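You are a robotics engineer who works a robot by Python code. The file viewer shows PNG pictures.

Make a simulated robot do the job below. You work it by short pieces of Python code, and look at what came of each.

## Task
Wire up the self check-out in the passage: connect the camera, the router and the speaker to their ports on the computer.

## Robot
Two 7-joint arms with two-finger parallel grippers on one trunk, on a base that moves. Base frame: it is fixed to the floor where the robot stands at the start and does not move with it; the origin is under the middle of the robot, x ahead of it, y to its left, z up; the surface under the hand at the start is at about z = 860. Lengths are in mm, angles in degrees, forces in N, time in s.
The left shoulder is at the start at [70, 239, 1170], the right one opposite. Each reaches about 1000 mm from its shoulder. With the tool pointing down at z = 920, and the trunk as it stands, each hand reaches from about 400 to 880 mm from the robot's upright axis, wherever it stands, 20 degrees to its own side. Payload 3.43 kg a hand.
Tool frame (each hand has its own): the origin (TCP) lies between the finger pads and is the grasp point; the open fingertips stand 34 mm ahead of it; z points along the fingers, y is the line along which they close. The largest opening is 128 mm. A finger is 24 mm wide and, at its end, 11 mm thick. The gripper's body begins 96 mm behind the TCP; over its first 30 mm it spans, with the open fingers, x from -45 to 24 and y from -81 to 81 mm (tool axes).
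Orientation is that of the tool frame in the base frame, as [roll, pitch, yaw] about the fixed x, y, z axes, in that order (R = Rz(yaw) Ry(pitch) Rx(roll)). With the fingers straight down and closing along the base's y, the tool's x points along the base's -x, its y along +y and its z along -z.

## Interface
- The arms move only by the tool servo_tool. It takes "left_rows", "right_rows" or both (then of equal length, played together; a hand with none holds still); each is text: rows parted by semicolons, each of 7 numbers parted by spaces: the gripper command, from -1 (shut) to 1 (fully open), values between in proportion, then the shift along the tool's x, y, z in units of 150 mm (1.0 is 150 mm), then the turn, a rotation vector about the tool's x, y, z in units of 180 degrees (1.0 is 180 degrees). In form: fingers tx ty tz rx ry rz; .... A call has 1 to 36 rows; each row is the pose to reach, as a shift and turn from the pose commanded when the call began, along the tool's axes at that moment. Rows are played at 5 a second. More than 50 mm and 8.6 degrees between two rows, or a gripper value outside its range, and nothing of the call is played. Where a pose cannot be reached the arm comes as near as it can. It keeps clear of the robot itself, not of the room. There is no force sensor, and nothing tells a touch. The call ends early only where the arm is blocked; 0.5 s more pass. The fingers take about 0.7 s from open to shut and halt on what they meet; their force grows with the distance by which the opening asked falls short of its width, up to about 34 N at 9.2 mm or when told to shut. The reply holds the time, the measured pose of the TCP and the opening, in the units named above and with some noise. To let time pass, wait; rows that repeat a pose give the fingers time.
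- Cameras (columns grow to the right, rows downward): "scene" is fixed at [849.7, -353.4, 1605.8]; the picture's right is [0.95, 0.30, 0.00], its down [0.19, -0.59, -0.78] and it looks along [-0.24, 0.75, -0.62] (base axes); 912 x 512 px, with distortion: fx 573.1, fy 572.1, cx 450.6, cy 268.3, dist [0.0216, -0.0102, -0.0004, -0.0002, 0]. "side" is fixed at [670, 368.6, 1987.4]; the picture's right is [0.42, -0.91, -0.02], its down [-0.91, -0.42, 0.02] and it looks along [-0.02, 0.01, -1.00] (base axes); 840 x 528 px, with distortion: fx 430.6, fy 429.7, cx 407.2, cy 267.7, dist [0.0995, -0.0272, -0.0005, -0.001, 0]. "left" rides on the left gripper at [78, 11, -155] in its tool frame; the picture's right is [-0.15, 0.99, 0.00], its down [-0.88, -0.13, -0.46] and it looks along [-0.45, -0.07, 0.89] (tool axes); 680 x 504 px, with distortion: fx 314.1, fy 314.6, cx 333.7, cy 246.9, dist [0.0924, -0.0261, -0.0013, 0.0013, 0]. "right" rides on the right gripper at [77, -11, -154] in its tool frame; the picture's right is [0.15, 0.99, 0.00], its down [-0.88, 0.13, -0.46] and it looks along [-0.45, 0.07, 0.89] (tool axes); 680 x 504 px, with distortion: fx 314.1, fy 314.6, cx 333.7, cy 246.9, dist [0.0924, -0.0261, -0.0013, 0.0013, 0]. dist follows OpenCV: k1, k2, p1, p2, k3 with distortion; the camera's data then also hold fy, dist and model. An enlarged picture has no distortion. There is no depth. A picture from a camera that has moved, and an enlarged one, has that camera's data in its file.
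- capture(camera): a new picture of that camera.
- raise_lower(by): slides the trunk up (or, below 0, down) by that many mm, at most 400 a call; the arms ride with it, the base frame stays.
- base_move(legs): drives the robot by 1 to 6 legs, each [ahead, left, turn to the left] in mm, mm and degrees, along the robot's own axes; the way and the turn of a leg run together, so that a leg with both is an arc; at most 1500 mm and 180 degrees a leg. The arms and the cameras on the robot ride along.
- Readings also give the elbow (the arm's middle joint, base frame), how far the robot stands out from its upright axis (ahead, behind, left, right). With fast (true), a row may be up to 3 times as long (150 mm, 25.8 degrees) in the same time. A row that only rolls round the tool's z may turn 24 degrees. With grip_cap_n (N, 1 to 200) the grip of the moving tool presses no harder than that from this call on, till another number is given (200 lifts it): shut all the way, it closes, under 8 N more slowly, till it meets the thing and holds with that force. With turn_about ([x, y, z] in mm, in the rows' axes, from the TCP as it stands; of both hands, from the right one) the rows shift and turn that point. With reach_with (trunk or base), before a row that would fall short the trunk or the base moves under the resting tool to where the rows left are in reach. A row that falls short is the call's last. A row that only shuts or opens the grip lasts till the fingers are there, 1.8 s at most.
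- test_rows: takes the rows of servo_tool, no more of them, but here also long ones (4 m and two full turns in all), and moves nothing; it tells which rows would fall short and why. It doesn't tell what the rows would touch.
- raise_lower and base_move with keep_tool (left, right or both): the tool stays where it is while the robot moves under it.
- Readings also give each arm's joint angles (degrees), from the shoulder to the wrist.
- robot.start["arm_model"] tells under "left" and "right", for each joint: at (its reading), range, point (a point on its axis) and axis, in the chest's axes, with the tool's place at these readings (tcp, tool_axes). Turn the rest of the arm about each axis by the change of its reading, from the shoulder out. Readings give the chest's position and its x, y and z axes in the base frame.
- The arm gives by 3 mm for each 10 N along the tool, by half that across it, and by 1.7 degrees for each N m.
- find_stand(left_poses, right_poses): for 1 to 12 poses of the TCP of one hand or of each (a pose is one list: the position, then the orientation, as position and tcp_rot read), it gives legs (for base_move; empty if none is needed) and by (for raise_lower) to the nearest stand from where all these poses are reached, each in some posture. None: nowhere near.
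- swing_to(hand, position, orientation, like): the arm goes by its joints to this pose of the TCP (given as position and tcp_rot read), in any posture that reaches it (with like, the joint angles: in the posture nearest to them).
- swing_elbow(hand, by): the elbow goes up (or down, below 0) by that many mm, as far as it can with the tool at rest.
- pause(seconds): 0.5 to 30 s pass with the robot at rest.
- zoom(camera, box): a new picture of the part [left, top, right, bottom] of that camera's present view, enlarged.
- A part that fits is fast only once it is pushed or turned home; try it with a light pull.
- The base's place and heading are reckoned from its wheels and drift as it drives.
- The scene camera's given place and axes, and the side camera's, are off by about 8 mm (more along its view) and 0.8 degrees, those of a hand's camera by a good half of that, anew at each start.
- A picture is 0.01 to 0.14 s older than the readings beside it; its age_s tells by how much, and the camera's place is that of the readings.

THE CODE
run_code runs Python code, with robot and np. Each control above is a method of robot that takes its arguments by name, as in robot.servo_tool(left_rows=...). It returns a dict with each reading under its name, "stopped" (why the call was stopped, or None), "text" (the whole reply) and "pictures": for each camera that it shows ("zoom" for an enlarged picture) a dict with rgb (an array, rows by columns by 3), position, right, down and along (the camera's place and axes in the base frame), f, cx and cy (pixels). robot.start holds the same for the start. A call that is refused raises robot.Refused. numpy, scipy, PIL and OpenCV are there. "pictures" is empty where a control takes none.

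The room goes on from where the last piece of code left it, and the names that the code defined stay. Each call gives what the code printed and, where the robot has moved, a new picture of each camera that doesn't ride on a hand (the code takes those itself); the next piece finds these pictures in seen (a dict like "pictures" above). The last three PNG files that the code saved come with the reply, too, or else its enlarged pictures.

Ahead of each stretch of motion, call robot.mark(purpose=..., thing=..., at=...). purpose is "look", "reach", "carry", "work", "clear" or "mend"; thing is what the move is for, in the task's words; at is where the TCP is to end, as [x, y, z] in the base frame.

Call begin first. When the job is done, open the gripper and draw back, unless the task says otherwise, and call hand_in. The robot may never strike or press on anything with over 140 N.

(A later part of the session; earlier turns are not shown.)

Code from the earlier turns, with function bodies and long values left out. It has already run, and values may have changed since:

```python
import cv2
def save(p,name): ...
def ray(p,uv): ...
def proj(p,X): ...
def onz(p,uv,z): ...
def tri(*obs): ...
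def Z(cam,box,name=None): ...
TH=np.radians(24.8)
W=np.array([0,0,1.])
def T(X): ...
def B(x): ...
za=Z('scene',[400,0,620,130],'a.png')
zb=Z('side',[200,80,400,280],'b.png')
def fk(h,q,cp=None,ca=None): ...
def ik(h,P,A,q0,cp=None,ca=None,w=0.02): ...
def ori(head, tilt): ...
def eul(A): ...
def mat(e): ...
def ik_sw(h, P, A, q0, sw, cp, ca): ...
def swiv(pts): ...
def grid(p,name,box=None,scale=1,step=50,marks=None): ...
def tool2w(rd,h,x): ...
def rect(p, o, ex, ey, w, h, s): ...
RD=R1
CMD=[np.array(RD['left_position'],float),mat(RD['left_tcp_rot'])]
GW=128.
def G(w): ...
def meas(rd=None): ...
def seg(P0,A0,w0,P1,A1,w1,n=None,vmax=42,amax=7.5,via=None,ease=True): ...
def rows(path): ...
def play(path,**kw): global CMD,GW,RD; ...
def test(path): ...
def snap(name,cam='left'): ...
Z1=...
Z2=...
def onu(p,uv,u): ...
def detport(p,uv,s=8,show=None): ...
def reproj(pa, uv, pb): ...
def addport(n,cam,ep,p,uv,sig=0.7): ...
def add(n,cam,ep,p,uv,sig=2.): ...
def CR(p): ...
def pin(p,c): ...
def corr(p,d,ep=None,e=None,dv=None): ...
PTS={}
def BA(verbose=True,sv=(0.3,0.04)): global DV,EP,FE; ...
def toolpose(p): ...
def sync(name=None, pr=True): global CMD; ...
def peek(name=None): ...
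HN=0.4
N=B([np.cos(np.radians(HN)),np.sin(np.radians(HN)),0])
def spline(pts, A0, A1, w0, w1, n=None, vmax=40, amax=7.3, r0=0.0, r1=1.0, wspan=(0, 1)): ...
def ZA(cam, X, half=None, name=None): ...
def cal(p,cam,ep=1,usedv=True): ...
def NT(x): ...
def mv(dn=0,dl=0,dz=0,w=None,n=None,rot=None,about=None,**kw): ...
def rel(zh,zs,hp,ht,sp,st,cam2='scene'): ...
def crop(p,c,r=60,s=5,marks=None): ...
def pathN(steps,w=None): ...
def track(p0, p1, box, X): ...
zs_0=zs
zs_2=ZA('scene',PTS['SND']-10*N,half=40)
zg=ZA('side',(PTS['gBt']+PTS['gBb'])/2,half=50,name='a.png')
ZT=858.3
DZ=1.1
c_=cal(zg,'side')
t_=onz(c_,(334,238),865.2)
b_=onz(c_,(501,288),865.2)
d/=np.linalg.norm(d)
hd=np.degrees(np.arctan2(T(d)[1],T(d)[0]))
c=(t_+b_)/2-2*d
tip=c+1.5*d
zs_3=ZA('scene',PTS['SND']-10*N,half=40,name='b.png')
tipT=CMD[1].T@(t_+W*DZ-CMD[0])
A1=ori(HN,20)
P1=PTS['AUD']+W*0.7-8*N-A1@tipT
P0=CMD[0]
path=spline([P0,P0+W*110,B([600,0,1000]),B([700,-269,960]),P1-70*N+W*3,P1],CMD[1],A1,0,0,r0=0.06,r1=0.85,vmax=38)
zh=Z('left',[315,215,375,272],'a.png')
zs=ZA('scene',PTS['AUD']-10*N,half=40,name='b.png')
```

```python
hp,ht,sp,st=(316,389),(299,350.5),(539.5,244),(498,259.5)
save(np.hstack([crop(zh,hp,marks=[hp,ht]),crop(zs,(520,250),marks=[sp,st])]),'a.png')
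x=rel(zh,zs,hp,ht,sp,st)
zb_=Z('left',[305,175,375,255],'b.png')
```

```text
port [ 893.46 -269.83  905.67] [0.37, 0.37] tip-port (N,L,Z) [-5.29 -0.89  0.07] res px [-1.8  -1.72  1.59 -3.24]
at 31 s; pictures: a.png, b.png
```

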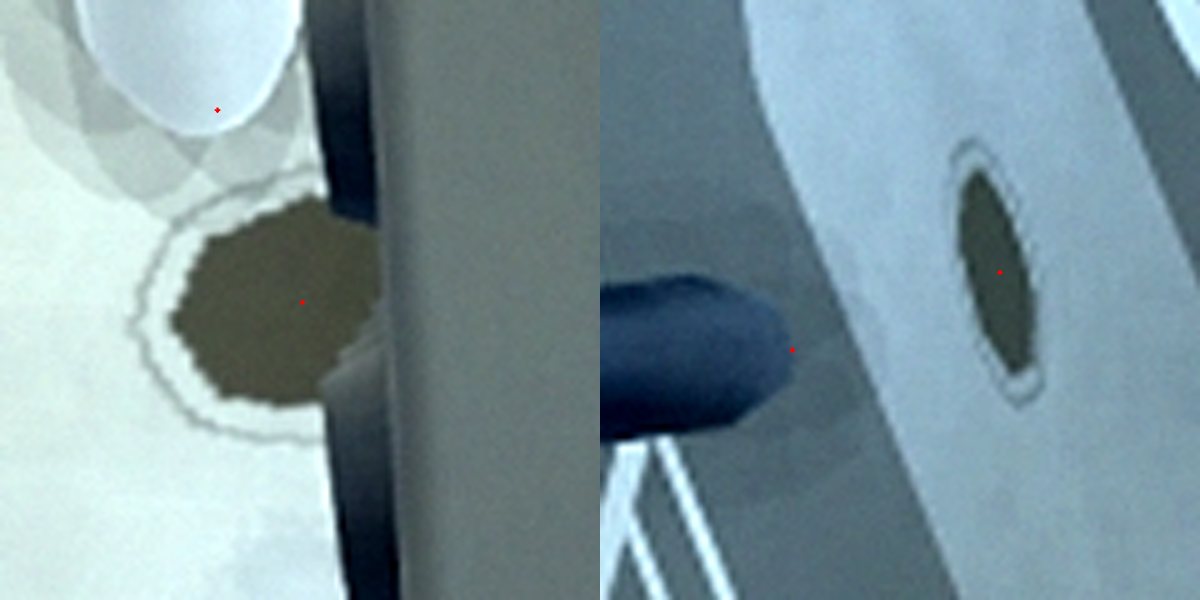

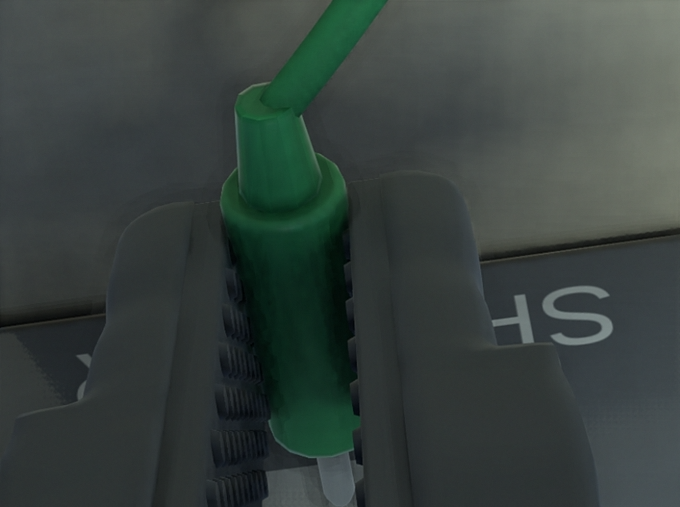

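```python
x=rel(zh,zs,(316.5,388.5),(296.5,350.5),(538.7,244),(497.5,259))
zs_pre=zs;l_,z_=-x[1]-0.1,-x[2]
robot.mark(purpose='work',thing='speaker cable plug into the AUDIO port',at=(CMD[0]+20*N).tolist())
play(pathN([(1.5,l_,z_),(4.5,l_,z_),(8,l_,z_),(12.5,l_,z_),(17,l_,z_),(20.5,l_,z_),(23.3,l_,z_)]))
peek();zs_0=ZA('scene',PTS['AUD']-10*N,half=40,name='a.png');zb_=Z('left',[305,175,375,255],'b.png')
print('plug',track(zs_pre,zs_0,(45,290,125,355),PTS['AUD']-50*N))
```

```text
port [ 893.38 -269.79  905.67] [0.35, 0.35] tip-port (N,L,Z) [-5.43 -1.08  0.27] res px [-1.18 -1.13  1.04 -2.13]
t 32.4 stopped None n 7 TCP(T) [ 866.54 -270.3   935.4 ] err(T) [-2.88 -2.28 -0.28] rot err [0.09 0.6  0.03] w 10.5
  elbow(T) [ 476.61 -202.05 1033.8 ] q [68.2, -7.2, 43.9, 66.5, -51.1, -96.4, 6.5] chest z 1170.1
cam-pose minus cmd (T) [-2.87 -0.37  0.48] [ 0.11  0.59 -0.09]
plug along 18.89 mm, across -1.14 mm, match 0.96
at 32 s; pictures: scene, side, a.png, b.png
```

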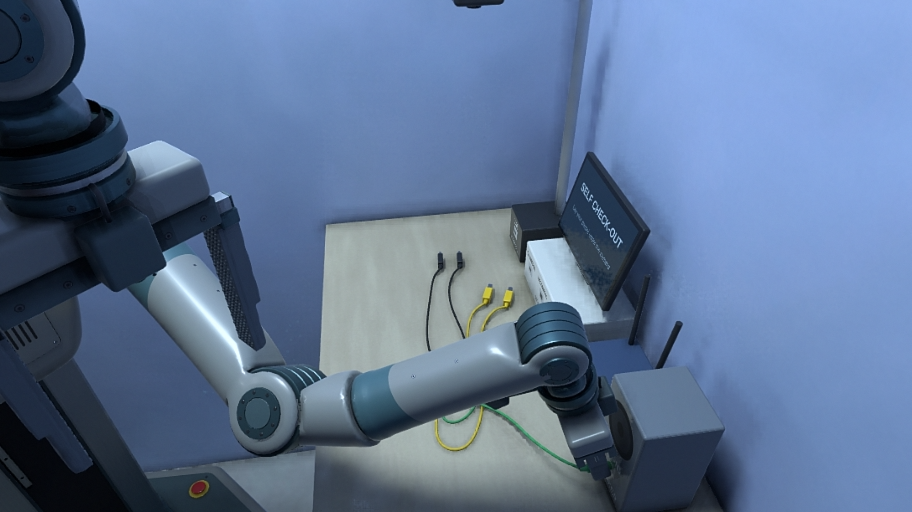

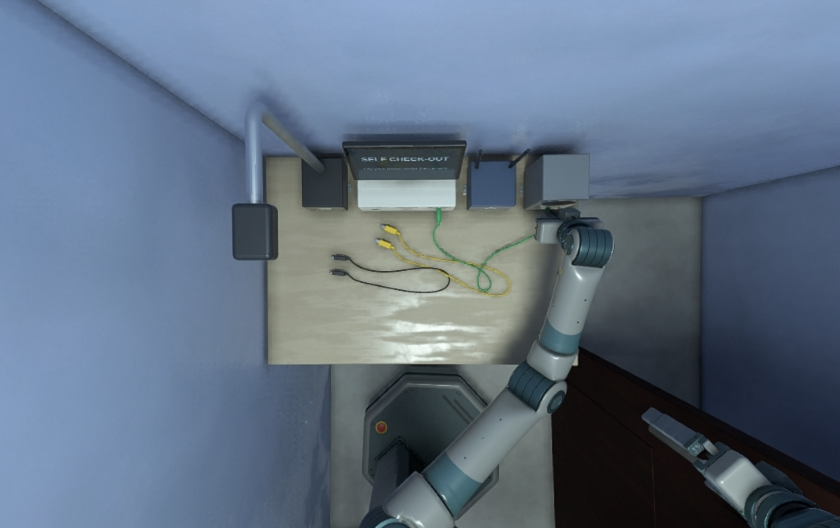

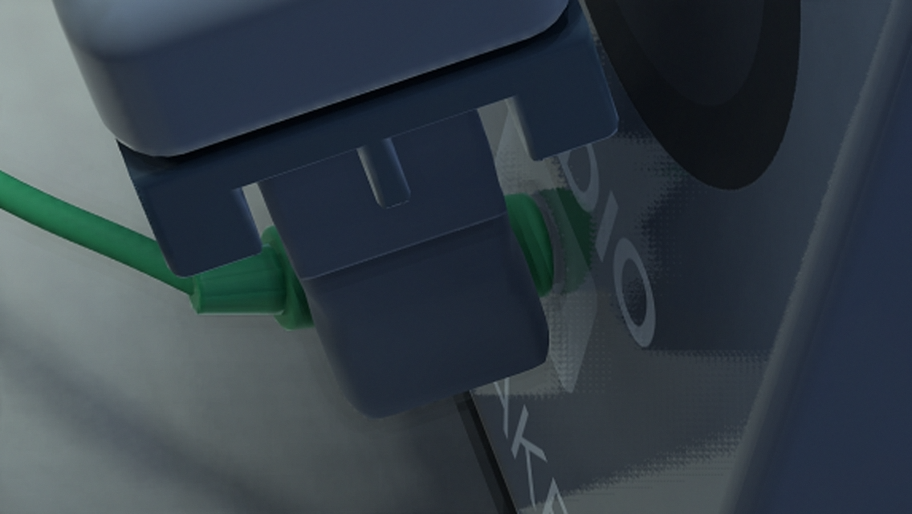

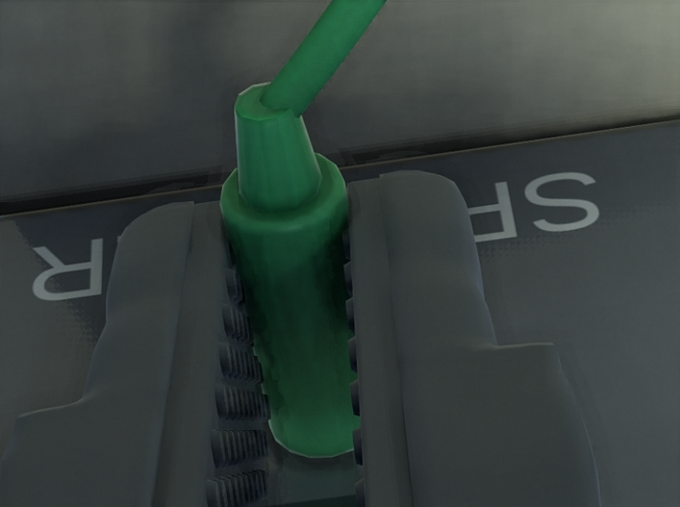

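```python
play(pathN([(-3.2,0,0),(-5.4,0,0)]));peek()
zs_2=ZA('scene',PTS['AUD']-10*N,half=40)
print('plug',track(zs_0,zs_2,(200,255,280,325),PTS['AUD']-35*N))
zy_sd=ZA('side',(PTS['yAc']+PTS['yBc'])/2,half=35,name='a.png')
zy_sc=ZA('scene',(PTS['yAc']+PTS['yBc'])/2,half=40,name='b.png')
zk_sd=ZA('side',(PTS['kAc']+PTS['kBc'])/2,half=35,name='c.png')
zk_sc=ZA('scene',(PTS['kAc']+PTS['kBc'])/2,half=40)
```

```text
t 33.1 stopped None n 2 TCP(T) [ 866.26 -270.17  934.9 ] err(T) [ 2.25 -2.12 -0.78] rot err [ 0.  -0.3 -0.1] w 10.5
  elbow(T) [ 475.99 -205.29 1030.8 ] q [67.7, -7.7, 43.7, 67.9, -51.1, -96.2, 6.1] chest z 1169.7
cam-pose minus cmd (T) [ 2.78 -2.4  -0.03] [-0.06 -0.17 -0.09]
plug along -0.17 mm, across 0.21 mm, match 0.97
at 33 s; pictures: scene, side, a.png, b.png, c.png
```

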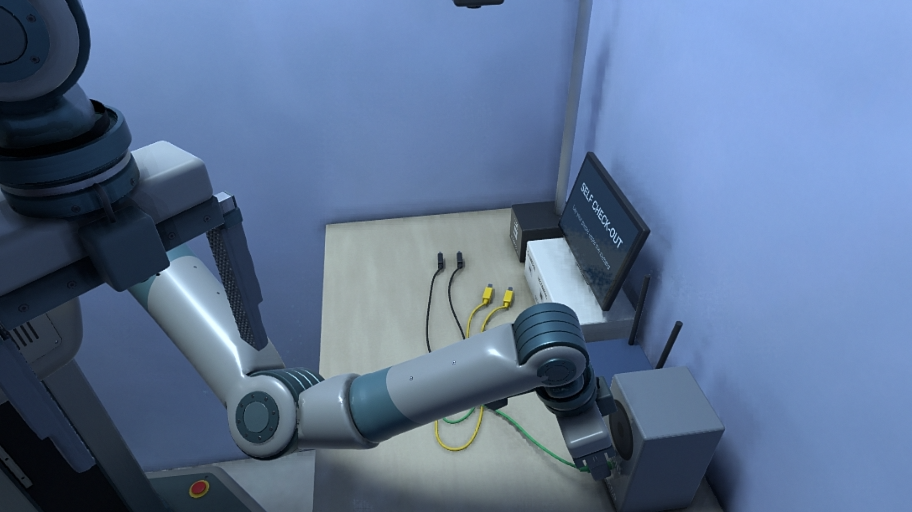

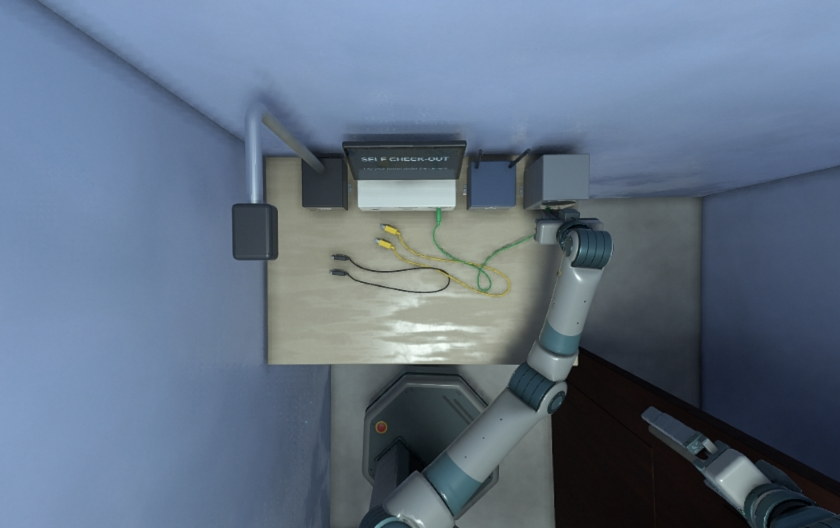

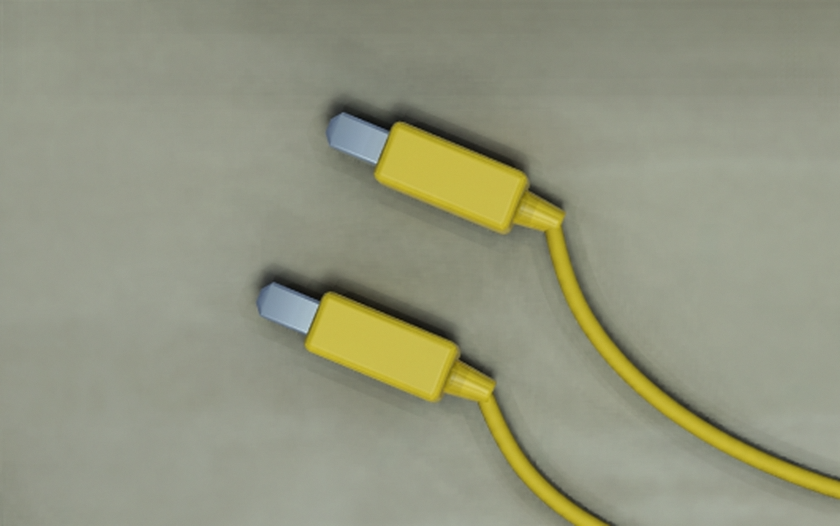

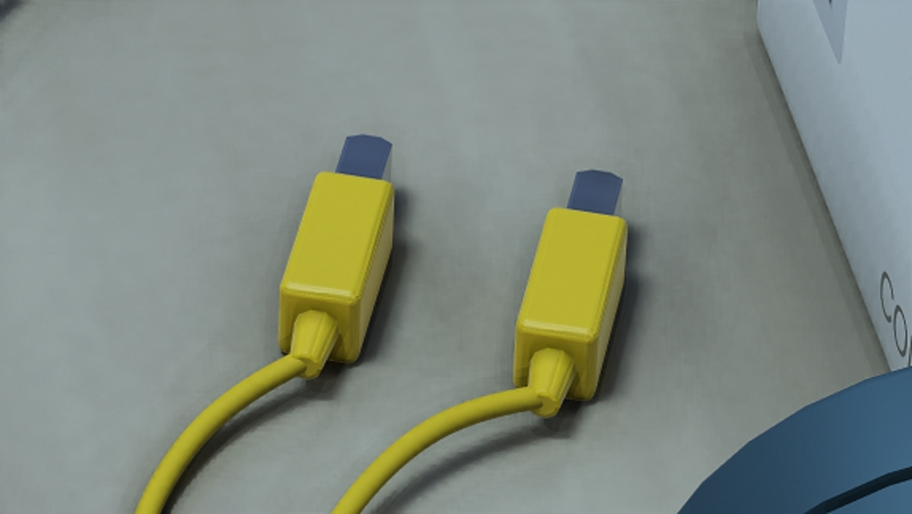

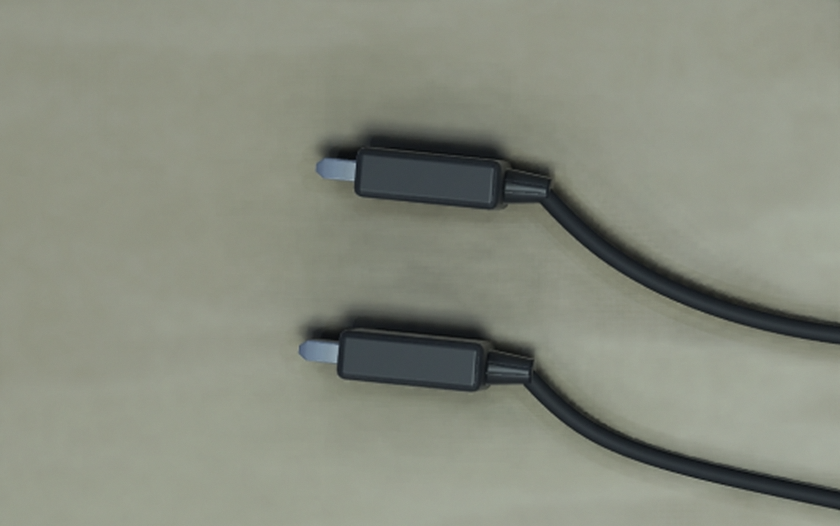

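```python
SPEC={'y':dict(L=32,a=16,b=14,lt=12,ta=11.7,tb=8,ch=2.5),'k':dict(L=32,a=18,b=11,lt=10,ta=12,tb=4.5,ch=2.5)}
def plug_edges(k):
    # plug frame: x along (0 at body centre), y wide, z thin
    s=SPEC[k];E=[]
    def ring(x,a,b): return [np.array([x,sy*a/2,sz*b/2]) for sy,sz in ((1,1),(-1,1),(-1,-1),(1,-1))]
    def tube(rs):
        for r_ in rs: E.extend([(r_[i],r_[(i+1)%4]) for i in range(4)])
        for r0,r1 in zip(rs,rs[1:]): E.extend(zip(r0,r1))
    h=s['L']/2;tube([ring(-h,s['a'],s['b']),ring(h,s['a'],s['b'])])
    e=s.get('e',1.5);tube([ring(h,s['ta'],s['tb']),ring(h+s['lt']-s['ch'],s['ta'],s['tb']),ring(h+s['lt'],s['ta']-2*s.get('ea',e),s['tb']-2*s.get('eb',e))])
    E.append((np.array([-h,0,0]),np.array([-h-10,0,0])))
    return np.array(E)
def pframe(hd,edge):
    h=TH+np.radians(hd);x=np.array([np.cos(h),np.sin(h),0]);y=W if edge else np.cross(W,x)
    return np.array([x,y,np.cross(x,y)]).T
def overlay(p,items,s=1,gain=1,extra=None):
    im=np.clip(p['rgb']*float(gain),0,255).astype(np.uint8)
    if s!=1: im=cv2.resize(im,None,fx=s,fy=s,interpolation=cv2.INTER_CUBIC)
    segs=[plug_edges(k)@R.T+c for k,c,R in items]+(extra or [])
    for E in segs:
        uv=(proj(p,E.reshape(-1,3)).reshape(-1,2,2)+.5)*s-.5
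        for a,b in uv: cv2.line(im,tuple((a*16).round().astype(int)),tuple((b*16).round().astype(int)),(255,0,0),1,cv2.LINE_AA,4)
    return im
def fromtop(z,tip,boot,k,edge):
    s=SPEC[k];zz=ZT+(s['a'] if edge else s['b'])/2;c_=cal(z,'side');t=onz(c_,tip,zz);b=onz(c_,boot,zz);d=t-b;ln=np.linalg.norm(d);d/=ln
    c=(t+b)/2-d*(s['lt']-10)/2;hd=np.degrees(np.arctan2(T(d)[1],T(d)[0]));print(k,'len',round(ln,1),T(c),round(hd,1));return c,hd
PL={'yA':fromtop(zy_sd,(328,128),(561,221),'y',1),'yB':fromtop(zy_sd,(258,298),(491,391),'y',1),'kA':fromtop(zk_sd,(316,167),(550,187),'k',1),'kB':fromtop(zk_sd,(298,350),(533,371),'k',1)}
it=[(n[0],c,pframe(hd,1)) for n,(c,hd) in PL.items()]
save(overlay(cal(Z2['blk'],'left'),it[2:],2,2),'a.png')
save(overlay(cal(Z1['l_yel'],'left'),it[:2],2,1.3),'b.png')
save(overlay(cal(zy_sc,'scene'),it[:2],1.5),'c.png')
print('head lens',T(tri((cal(za,'scene'),(312,30)),(cal(zb,'side'),(325,400)))[0]))
```

```text
y len 55.3 [842.14 125.1  866.3 ] 68.3
y len 55.3 [804.75 140.51 866.3 ] 68.3
k len 52.0 [768.25 256.92 867.3 ] 85.2
k len 52.3 [727.71 260.86 867.3 ] 85.0
head lens [ 798.34  282.23 1352.54]
at 33 s; pictures: a.png, b.png, c.png
```

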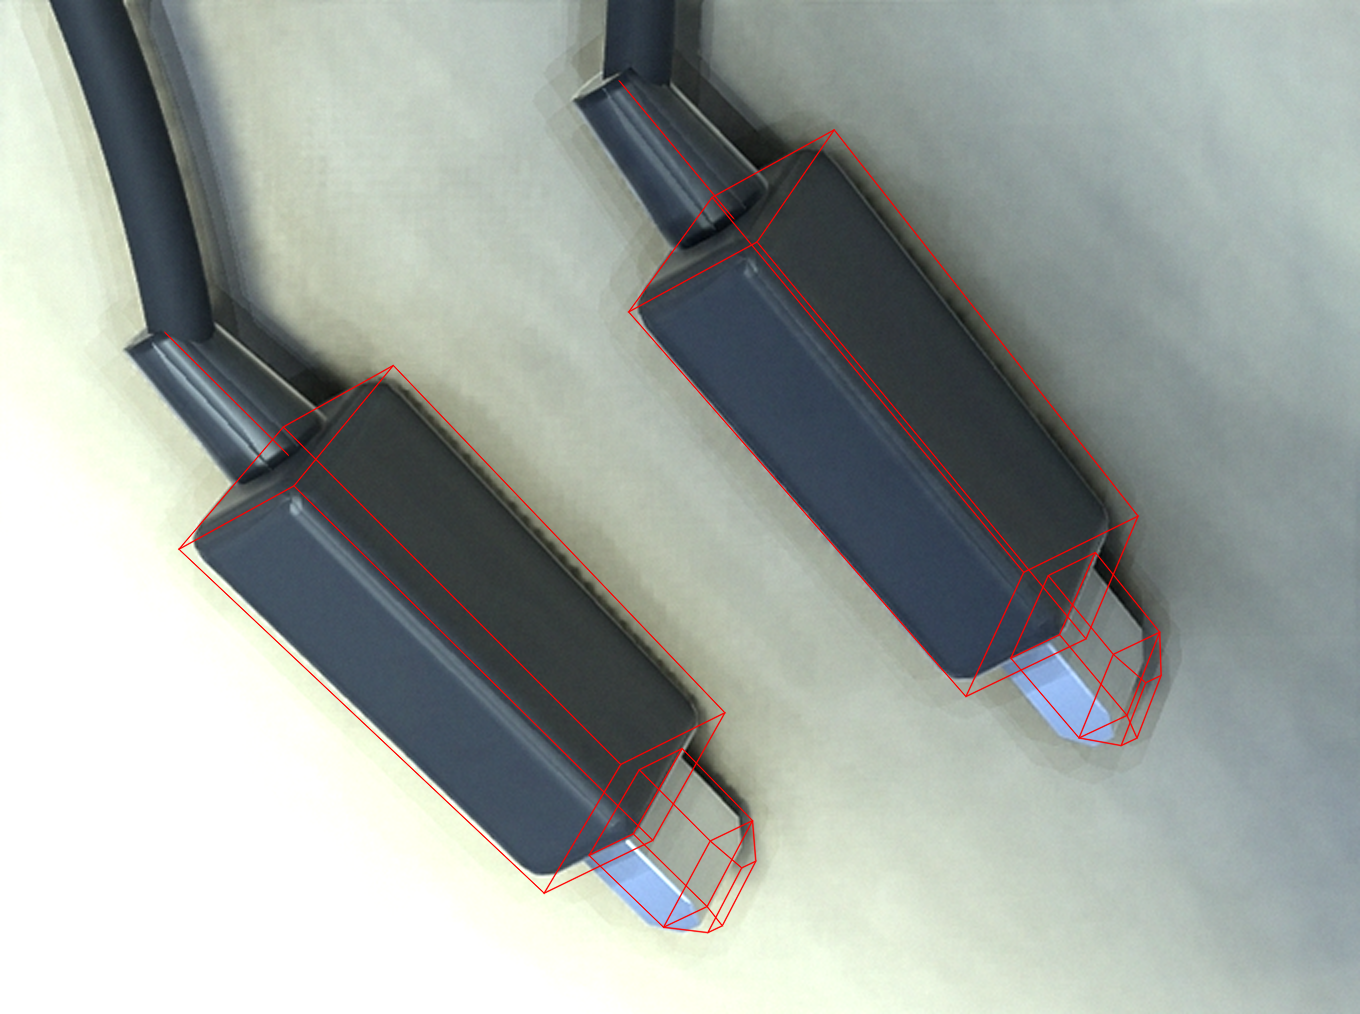

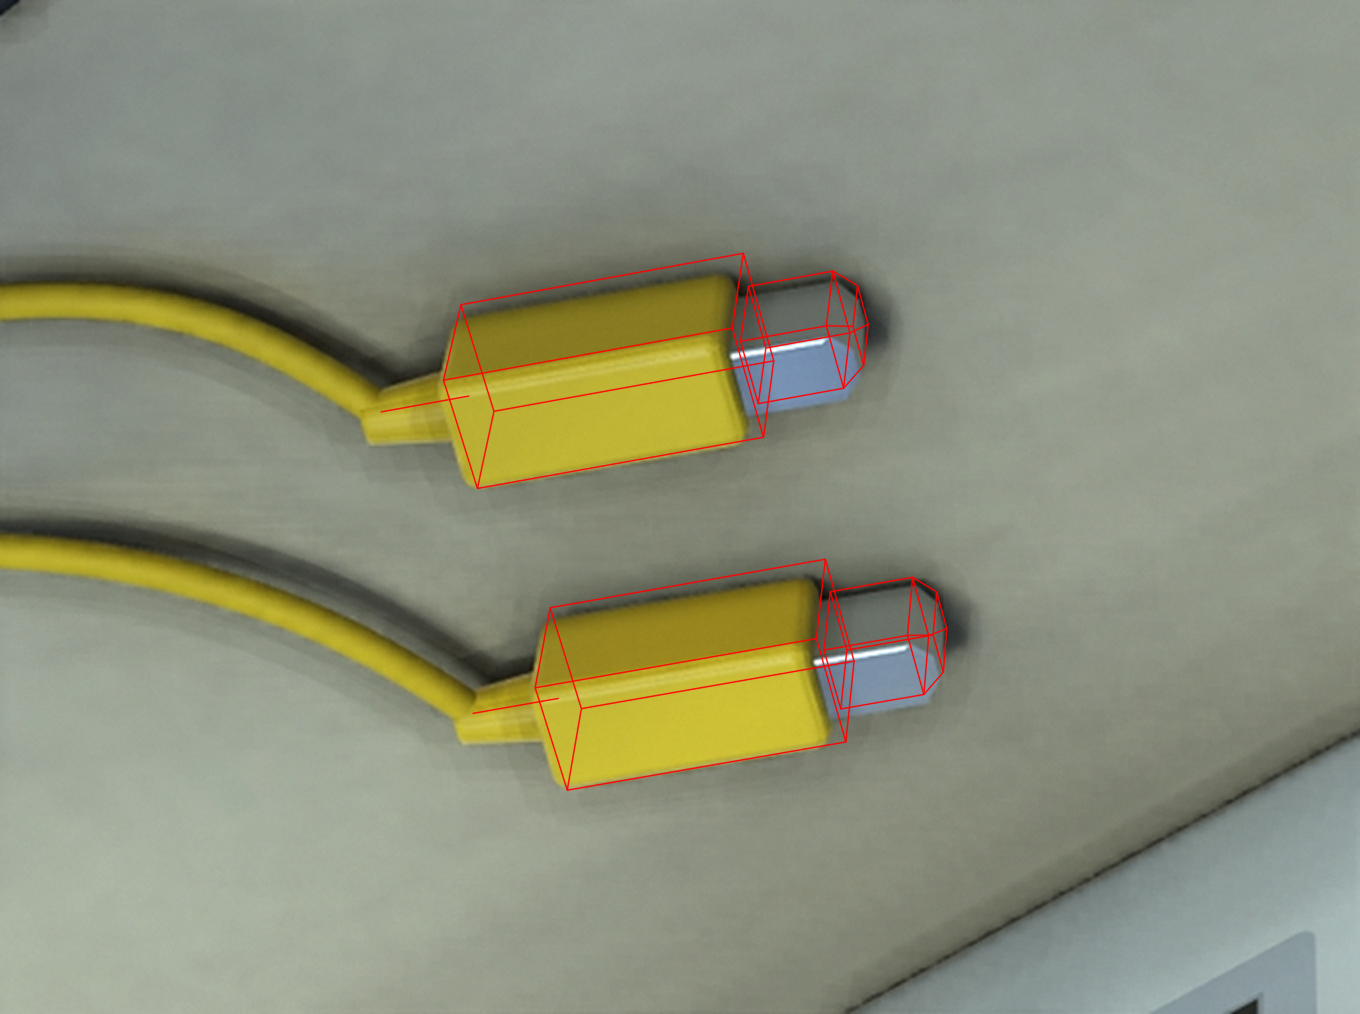

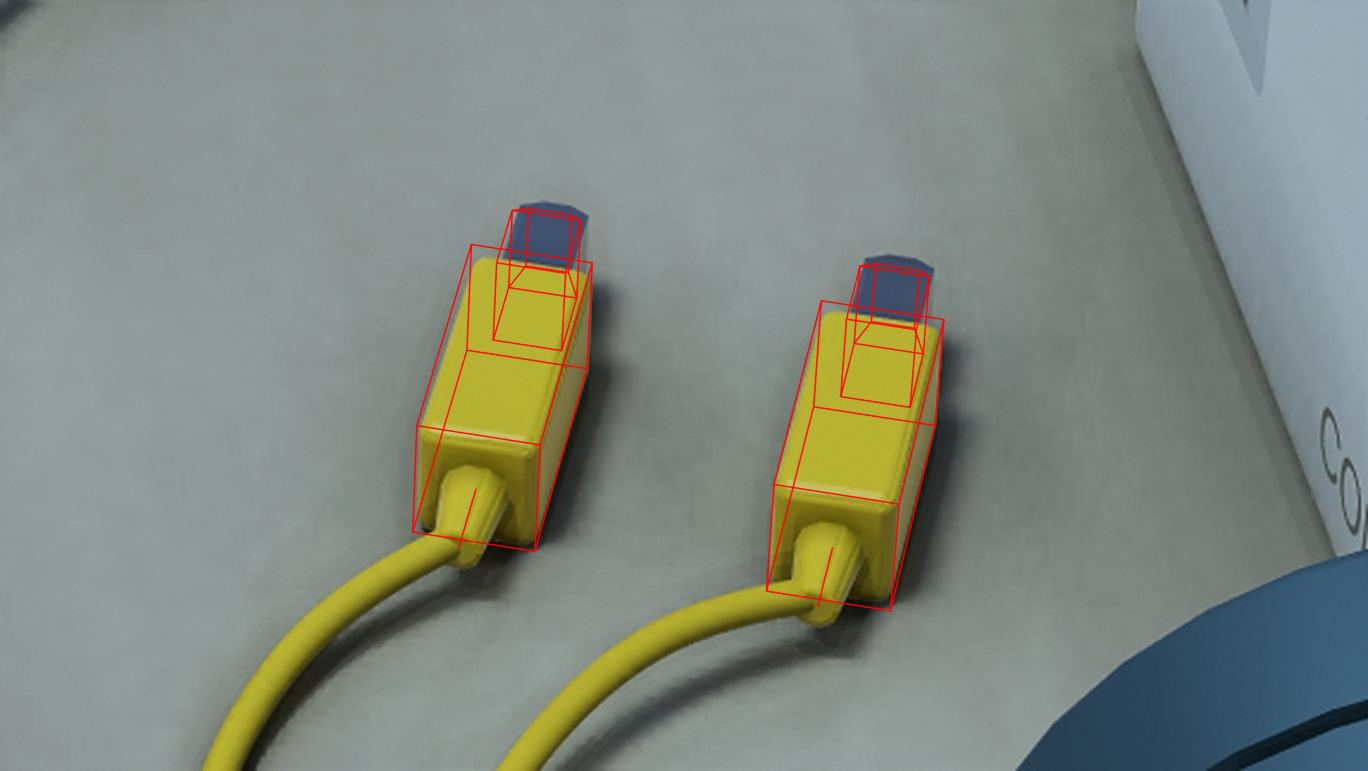

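```python
SPEC['y'].update(L=31.5,lt=13,ea=2.5,eb=2.5);SPEC['k'].update(ea=2.2,eb=1.3)
def tipstart(name,side,gap=4,ow=26,ov=4):
    c,hd=PL[name];s=SPEC[name[0]];A=ori(hd,0);y=A[:,1]*side
    P=c+y*(-s['b']/2-gap+ow/2);P[2]=ZT+DZ+s['a']-ov+34
    return P,A
P0=CMD[0]
robot.mark(purpose='clear',thing='speaker cable plug in the AUDIO port',at=(P0+W*30-N*8).tolist())
play([(P0,CMD[1],30)])
P1,A1=tipstart('yB',+1)
path=spline([P0,P0+W*70-N*25,B([740,-100,1020]),P1+W*120,P1+W*60,P1],CMD[1],A1,30,26,r0=0.12,r1=0.85,vmax=40,wspan=(.3,.7))
test(path)
robot.mark(purpose='reach',thing='network cable plug',at=P1.tolist())
play(path)
p=peek('h9');zh=Z('left',[275,150,395,270]);zs=ZA('scene',PL['yB'][0]+W*10,half=40)
def fingers(P,A,w):
    E=[]
    for sg in (1,-1):
        q=[np.array([x,sg*y,34.]) for x,y in ((12,w/2),(-12,w/2),(-12,w/2+11),(12,w/2+11))]
        E+=[(q[i],q[(i+1)%4]) for i in range(4)]+[(a,a-[0,0,20]) for a in q]
    return np.array(E)@A.T+P
it=[(n[0],c,pframe(hd,1)) for n,(c,hd) in PL.items()]
fg=fingers(*toolpose(p),RD['left_width'])
save(overlay(cal(zh,'left'),it[:2],1.5,1.5,[fg]),'a.png');save(overlay(cal(zs,'scene'),it[:2],1.4,1.3,[fg]),'b.png')
ZA('scene',PTS['AUD']-10*N,half=40,name='c.png');
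```

```text
t 33.7 stopped None n 1 TCP(T) [ 864.16 -267.11  935.7 ] err(T) [0.14 0.95 0.02] rot err [ 0.  -0.3 -0.1] w 30.1
  elbow(T) [ 473.81 -208.58 1029.  ] q [67.5, -7.9, 43.6, 68.4, -51.1, -96.4, 5.8] chest z 1169.1
every row is in reach
t 37.8 stopped None n 18 TCP(T) [803.95 141.64 905.2 ] err(T) [ 1.06  0.4  -0.2 ] rot err [ 0.04  0.09 -0.03] w 26.9
  elbow(T) [ 583.27 -117.82 1120.4 ] q [82.9, 10.1, 87.1, 93.0, -83.0, -94.5, 12.7] chest z 1170.1
cam-pose minus cmd (T) [ 1.19 -0.44  0.59] [-0.01 -0.02  0.02]
at 38 s; pictures: scene, side, a.png, b.png, c.png
```

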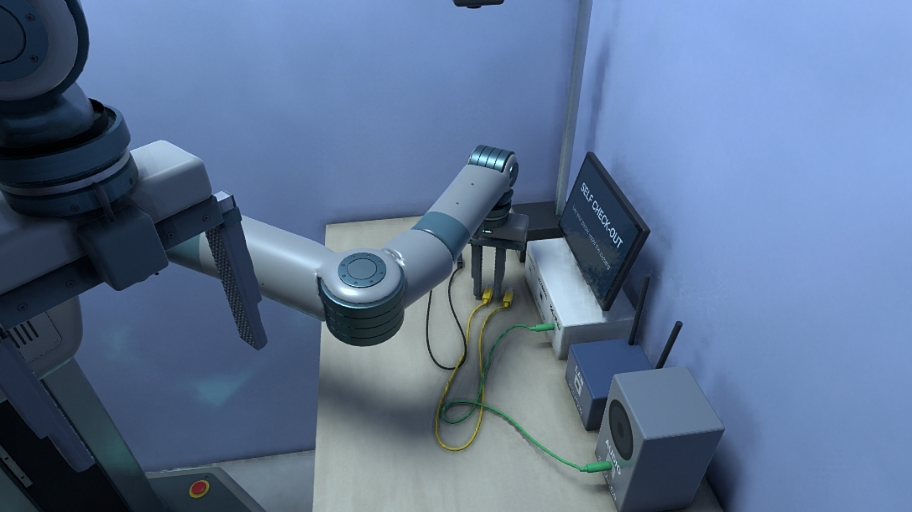

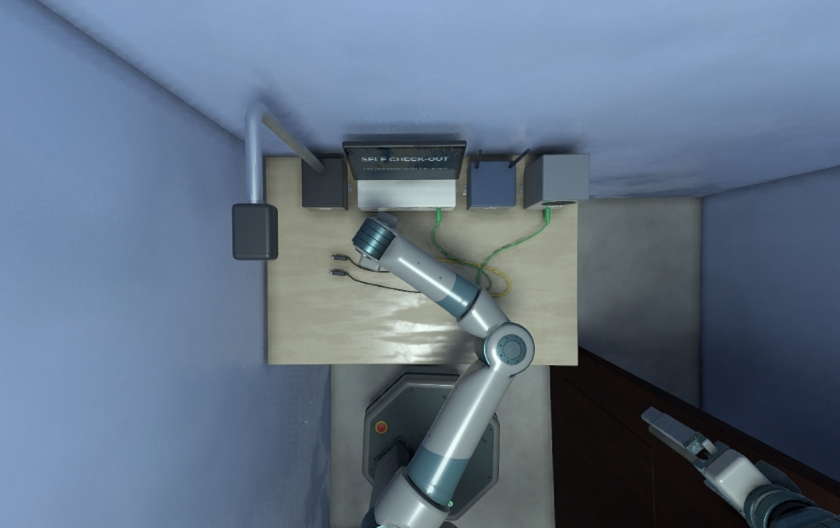

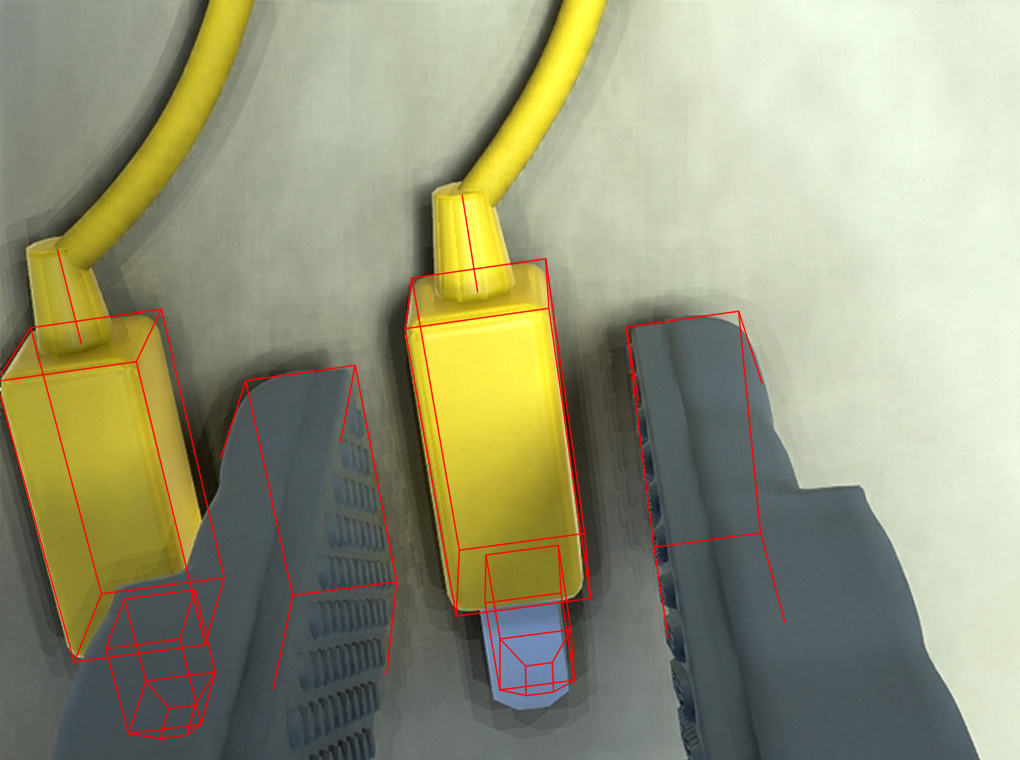

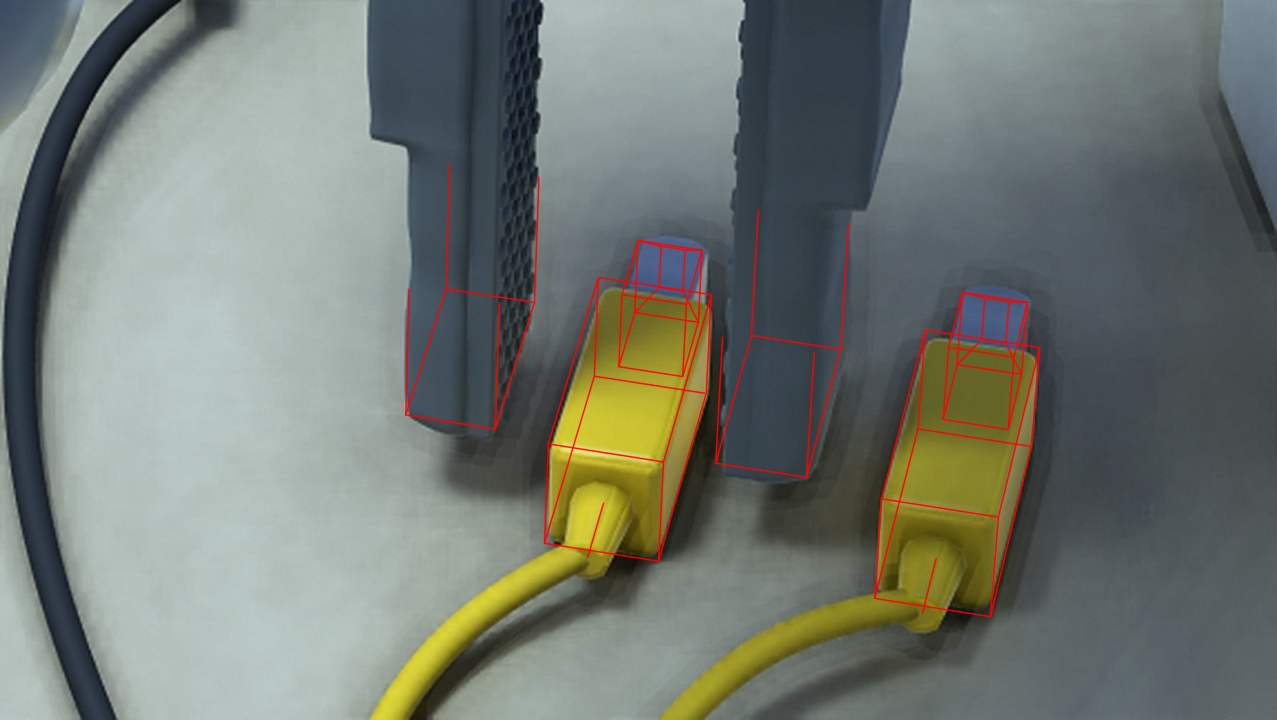

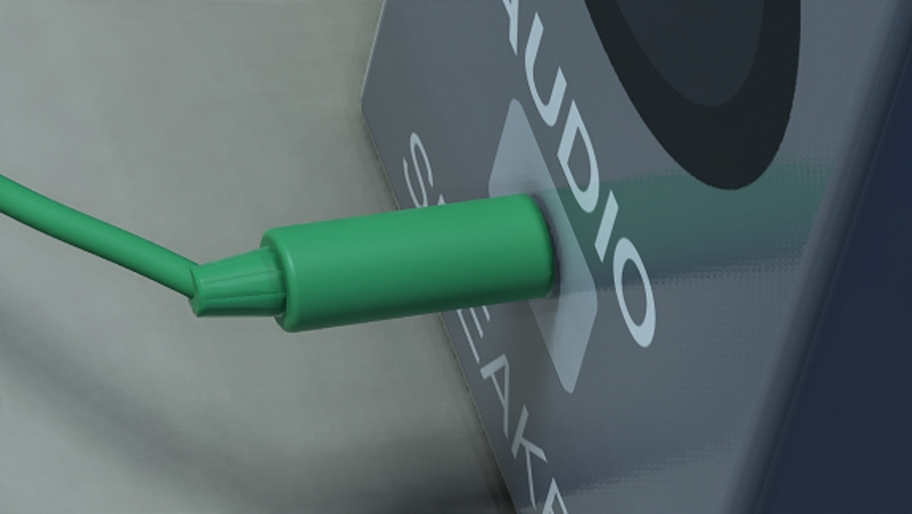

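```python
def tippath(k,side,gap,s0,extra=0.8,slide=0.7,wend=30):
    s=SPEC[k];w,h=s['b'],s['a'];y=CMD[1][:,1]*side;P0=CMD[0];A=CMD[1]
    R0=np.hypot(w,s0);a0=np.degrees(np.arctan2(w,s0));Ey=gap+slide+w
    pts=[((gap+slide)*.5,0),(gap+slide,0)]
    for ph in (9,18,28,39,50,62):
        R=R0+extra*min(1,ph/25);a=np.radians(a0-ph)
        pts.append((Ey-R*np.sin(a),R*np.cos(max(a,0))-s0))
    path=[(P0+y*a+W*b,A,GW) for a,b in pts]
    yc=Ey+h/2-GW/2     # hand shift that centres it on the flat plug
    path+=[(P0+y*(pts[-1][0]+yc)/2+W*(pts[-1][1]+1),A,GW),(P0+y*yc+W*(pts[-1][1]+1),A,wend)]
    print(np.array(pts).T,yc);return path
path=tippath('y',+1,5.5,12.2)
robot.mark(purpose='work',thing='network cable plug, rolled flat to match its port',at=path[-1][0].tolist())
play(path)
p=peek('h10');zh=Z('left',[275,150,395,270],'a.png');zs=ZA('scene',PL['yB'][0]+W*10,half=40,name='b.png')
```

```text
[[ 3.1   6.2   8.1  10.36 13.28 16.86 20.56 24.58]
 [ 0.    0.    2.26  4.22  5.89  6.88  7.17  7.17]] 15.2
t 40.3 stopped None n 10 TCP(T) [788.98 147.13 912.4 ] err(T) [ 0.21  0.27 -1.17] rot err [ 0.07  0.19 -0.03] w 29.8
  elbow(T) [ 582.49 -121.65 1128.9 ] q [83.8, 9.6, 87.0, 96.2, -84.3, -94.6, 9.9] chest z 1170.8
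cam-pose minus cmd (T) [ 1.42 -0.78 -0.61] [ 0.11  0.1  -0.05]
at 40 s; pictures: scene, side, a.png, b.png
```

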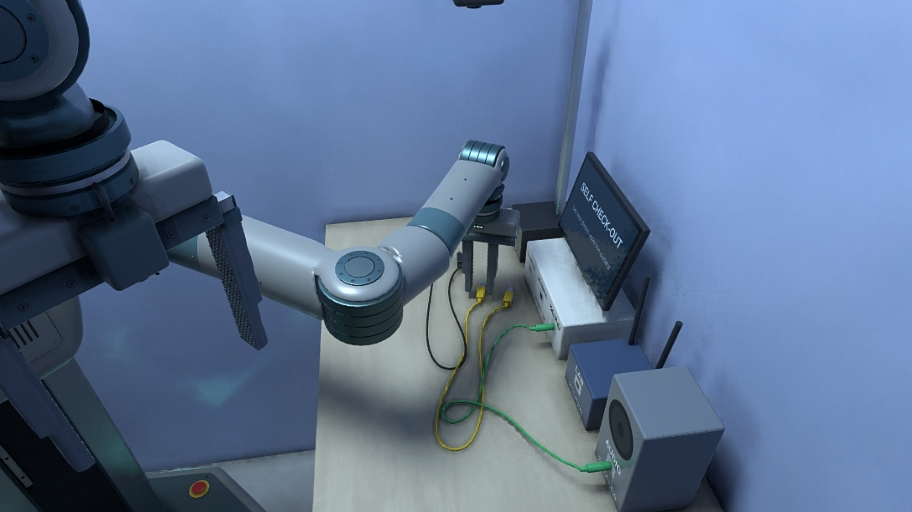

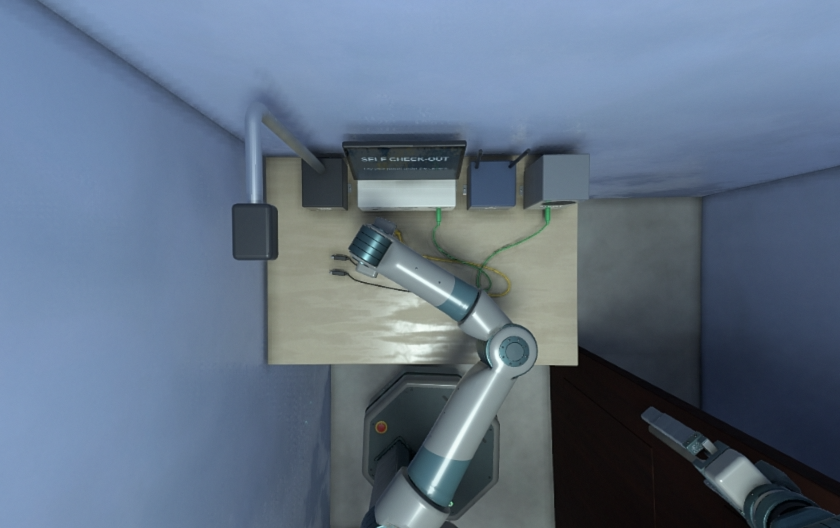

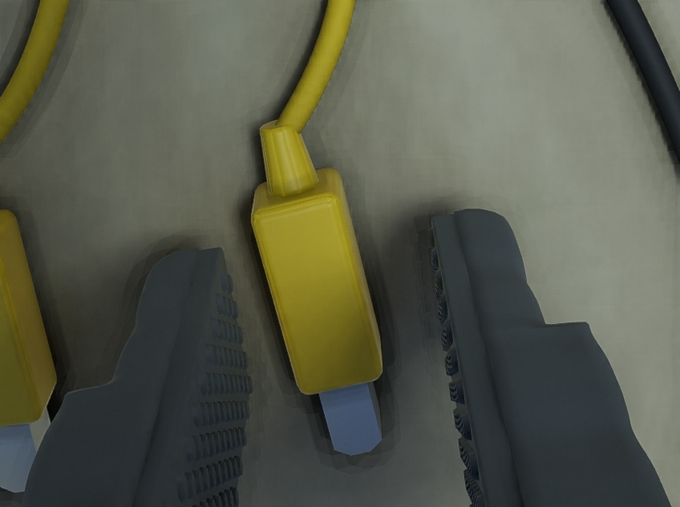

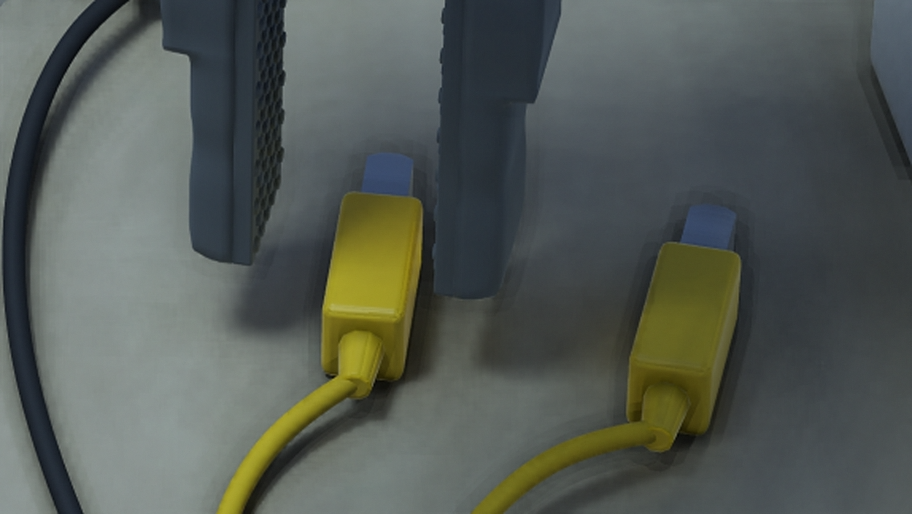

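```python
def fromhand(z,tip,boot,k,edge,dz=0):
    # tip: top front edge of the tongue; boot: centre of the boot's end
    s=SPEC[k];zz=ZT+(s['a'] if edge else s['b'])/2+dz;c_=cal(z,'left')
    t=onz(c_,tip,zz+((s['ta']/2-s['ea']) if edge else (s['tb']/2-s['eb'])));b=onz(c_,boot,zz);d=t-b;d[2]=0;ln=np.linalg.norm(d);d/=ln
    c=b+d*(10.5+s['L']/2);hd=np.degrees(np.arctan2(T(d)[1],T(d)[0]))
    P,A=toolpose(z);print(k,'len',round(ln,1),T(c),round(hd,1),'in tool',A.T@(c-P));return c,hd,A.T@(c-P)
c,hd,ct=fromhand(zh,(360,453),(280,128),'y',1)
print('moved',np.linalg.norm((c-PL['yB'][0])[:2]))
P0,A0=CMD;A1=ori(hd,0)
cc=P0+A0@ct            # plug centre in commanded terms
P1=cc+A1[:,1]*(7+3-15);P1[2]=P0[2]-(12.2+8.17-0.5)+10.0
robot.mark(purpose='mend',thing='network cable plug, rolled flat to match its port',at=P1.tolist())
pre=seg(P0,A0,30,P1,A1,30,n=3)
keep=CMD;CMD=[P1,A1];TP=tippath('y',-1,3,10.0,extra=2.0);CMD=keep
play(pre+TP[:5])
p=peek('h11');zh=Z('left',[275,150,395,270],'a.png');zs=ZA('scene',PL['yB'][0]+W*10,half=40,name='b.png')
```

```text
y len 55.9 [793.56 146.31 866.3 ] 72.8 in tool [-1.41 -3.16 46.65]
moved 12.606253218648384
[[ 1.85  3.7   4.92  6.62  9.14 12.58 16.21 20.22]
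 [ 0.    0.    2.57  4.99  7.19  8.51  9.15  9.2 ]] 10.7
t 42.2 stopped None n 8 TCP(T) [806.94 142.14 910.  ] err(T) [ 1.2  -0.69 -0.89] rot err [ 0.13  0.07 -0.11] w 29.8
  elbow(T) [ 584.75 -113.66 1131.3 ] q [83.9, 10.5, 87.2, 92.5, -84.0, -94.1, 17.1] chest z 1170.8
cam-pose minus cmd (T) [ 0.59 -0.79  0.92] [-0.08 -0.01 -0.12]
at 42 s; pictures: scene, side, a.png, b.png
```

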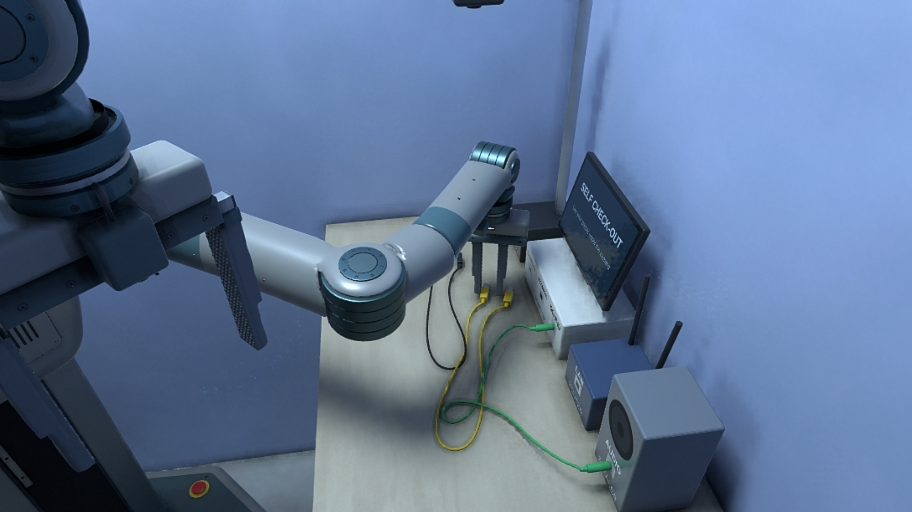

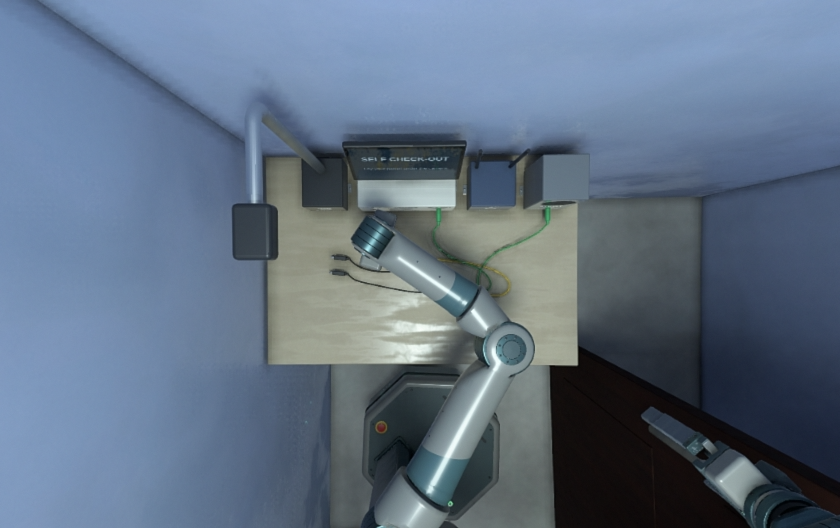

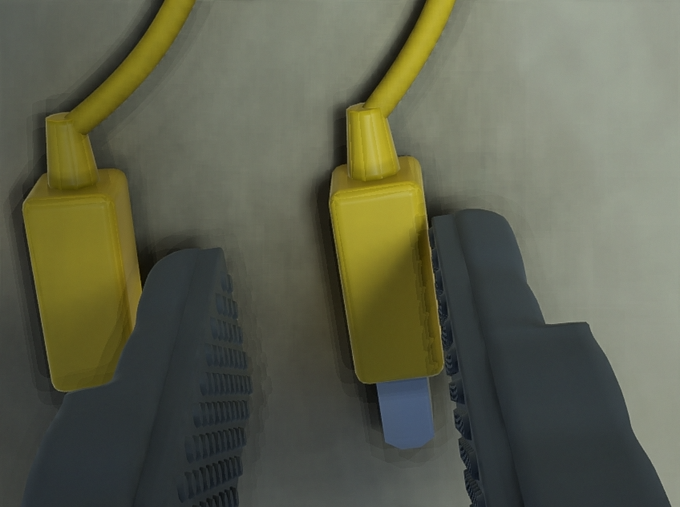

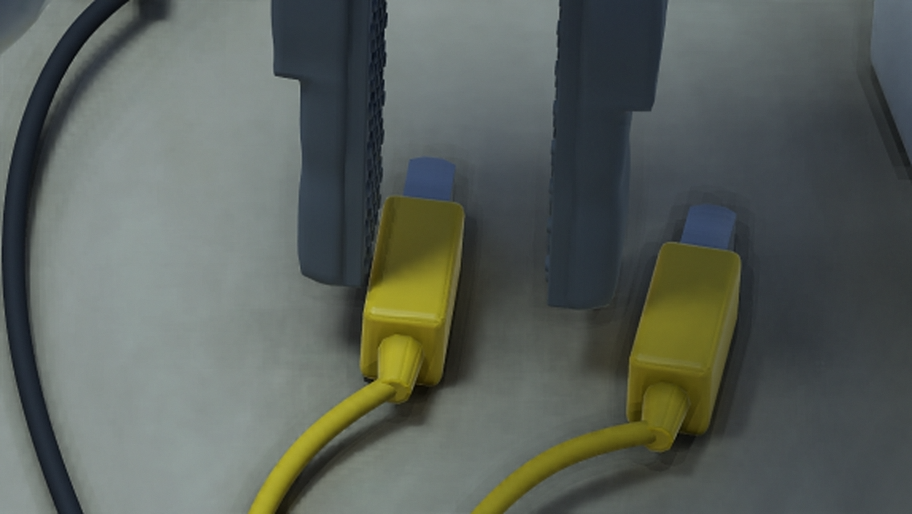

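```python
c2,hd2,ct2=fromhand(zh,(411,447),(367,110),'y',1)
print('slide',(c2-c)@ori(hd,0)[:,1])
a,b=cal(zh,'left'),cal(zs,'scene')
for n,u1,u2 in [('pad corner +y',(431,217),(362,288)),('pad corner -y',(222,248),(548,306)),('plug rear top corner +y',(419,185),(364,314)),('plug rear top corner -y',(330,195),(443,322)),('boot end',(367,110),(397,392))]:
    X,e=tri((a,u1),(b,u2));print(n,T(X),e,'height',X[2]-ZT)
it=[('y',c2,pframe(hd2,1))]
fg=fingers(*toolpose(zh),RD['left_width'])
save(overlay(a,it,2,1.7,[fg])[150:1000,300:1200],'a.png');save(overlay(b,it,3,1.7,[fg])[400:1300,800:1950],'b.png')
```

```text
y len 56.2 [798.8  144.76 866.3 ] 72.3 in tool [-0.42  8.02 45.51]
slide -5.468326863078267
pad corner +y [788.63 136.53 874.14] [0.3, 0.3] height 15.842053596241271
pad corner -y [818.85 127.35 874.22] [0.12, 0.12] height 15.918179730059705
plug rear top corner +y [788.26 131.77 872.52] [0.2, 0.2] height 14.219543932958231
plug rear top corner -y [800.84 127.27 873.02] [0.24, 0.24] height 14.720292852746411
boot end [791.53 119.98 864.99] [0.6, 0.6] height 6.6872444847166435
at 42 s; pictures: a.png, b.png
```

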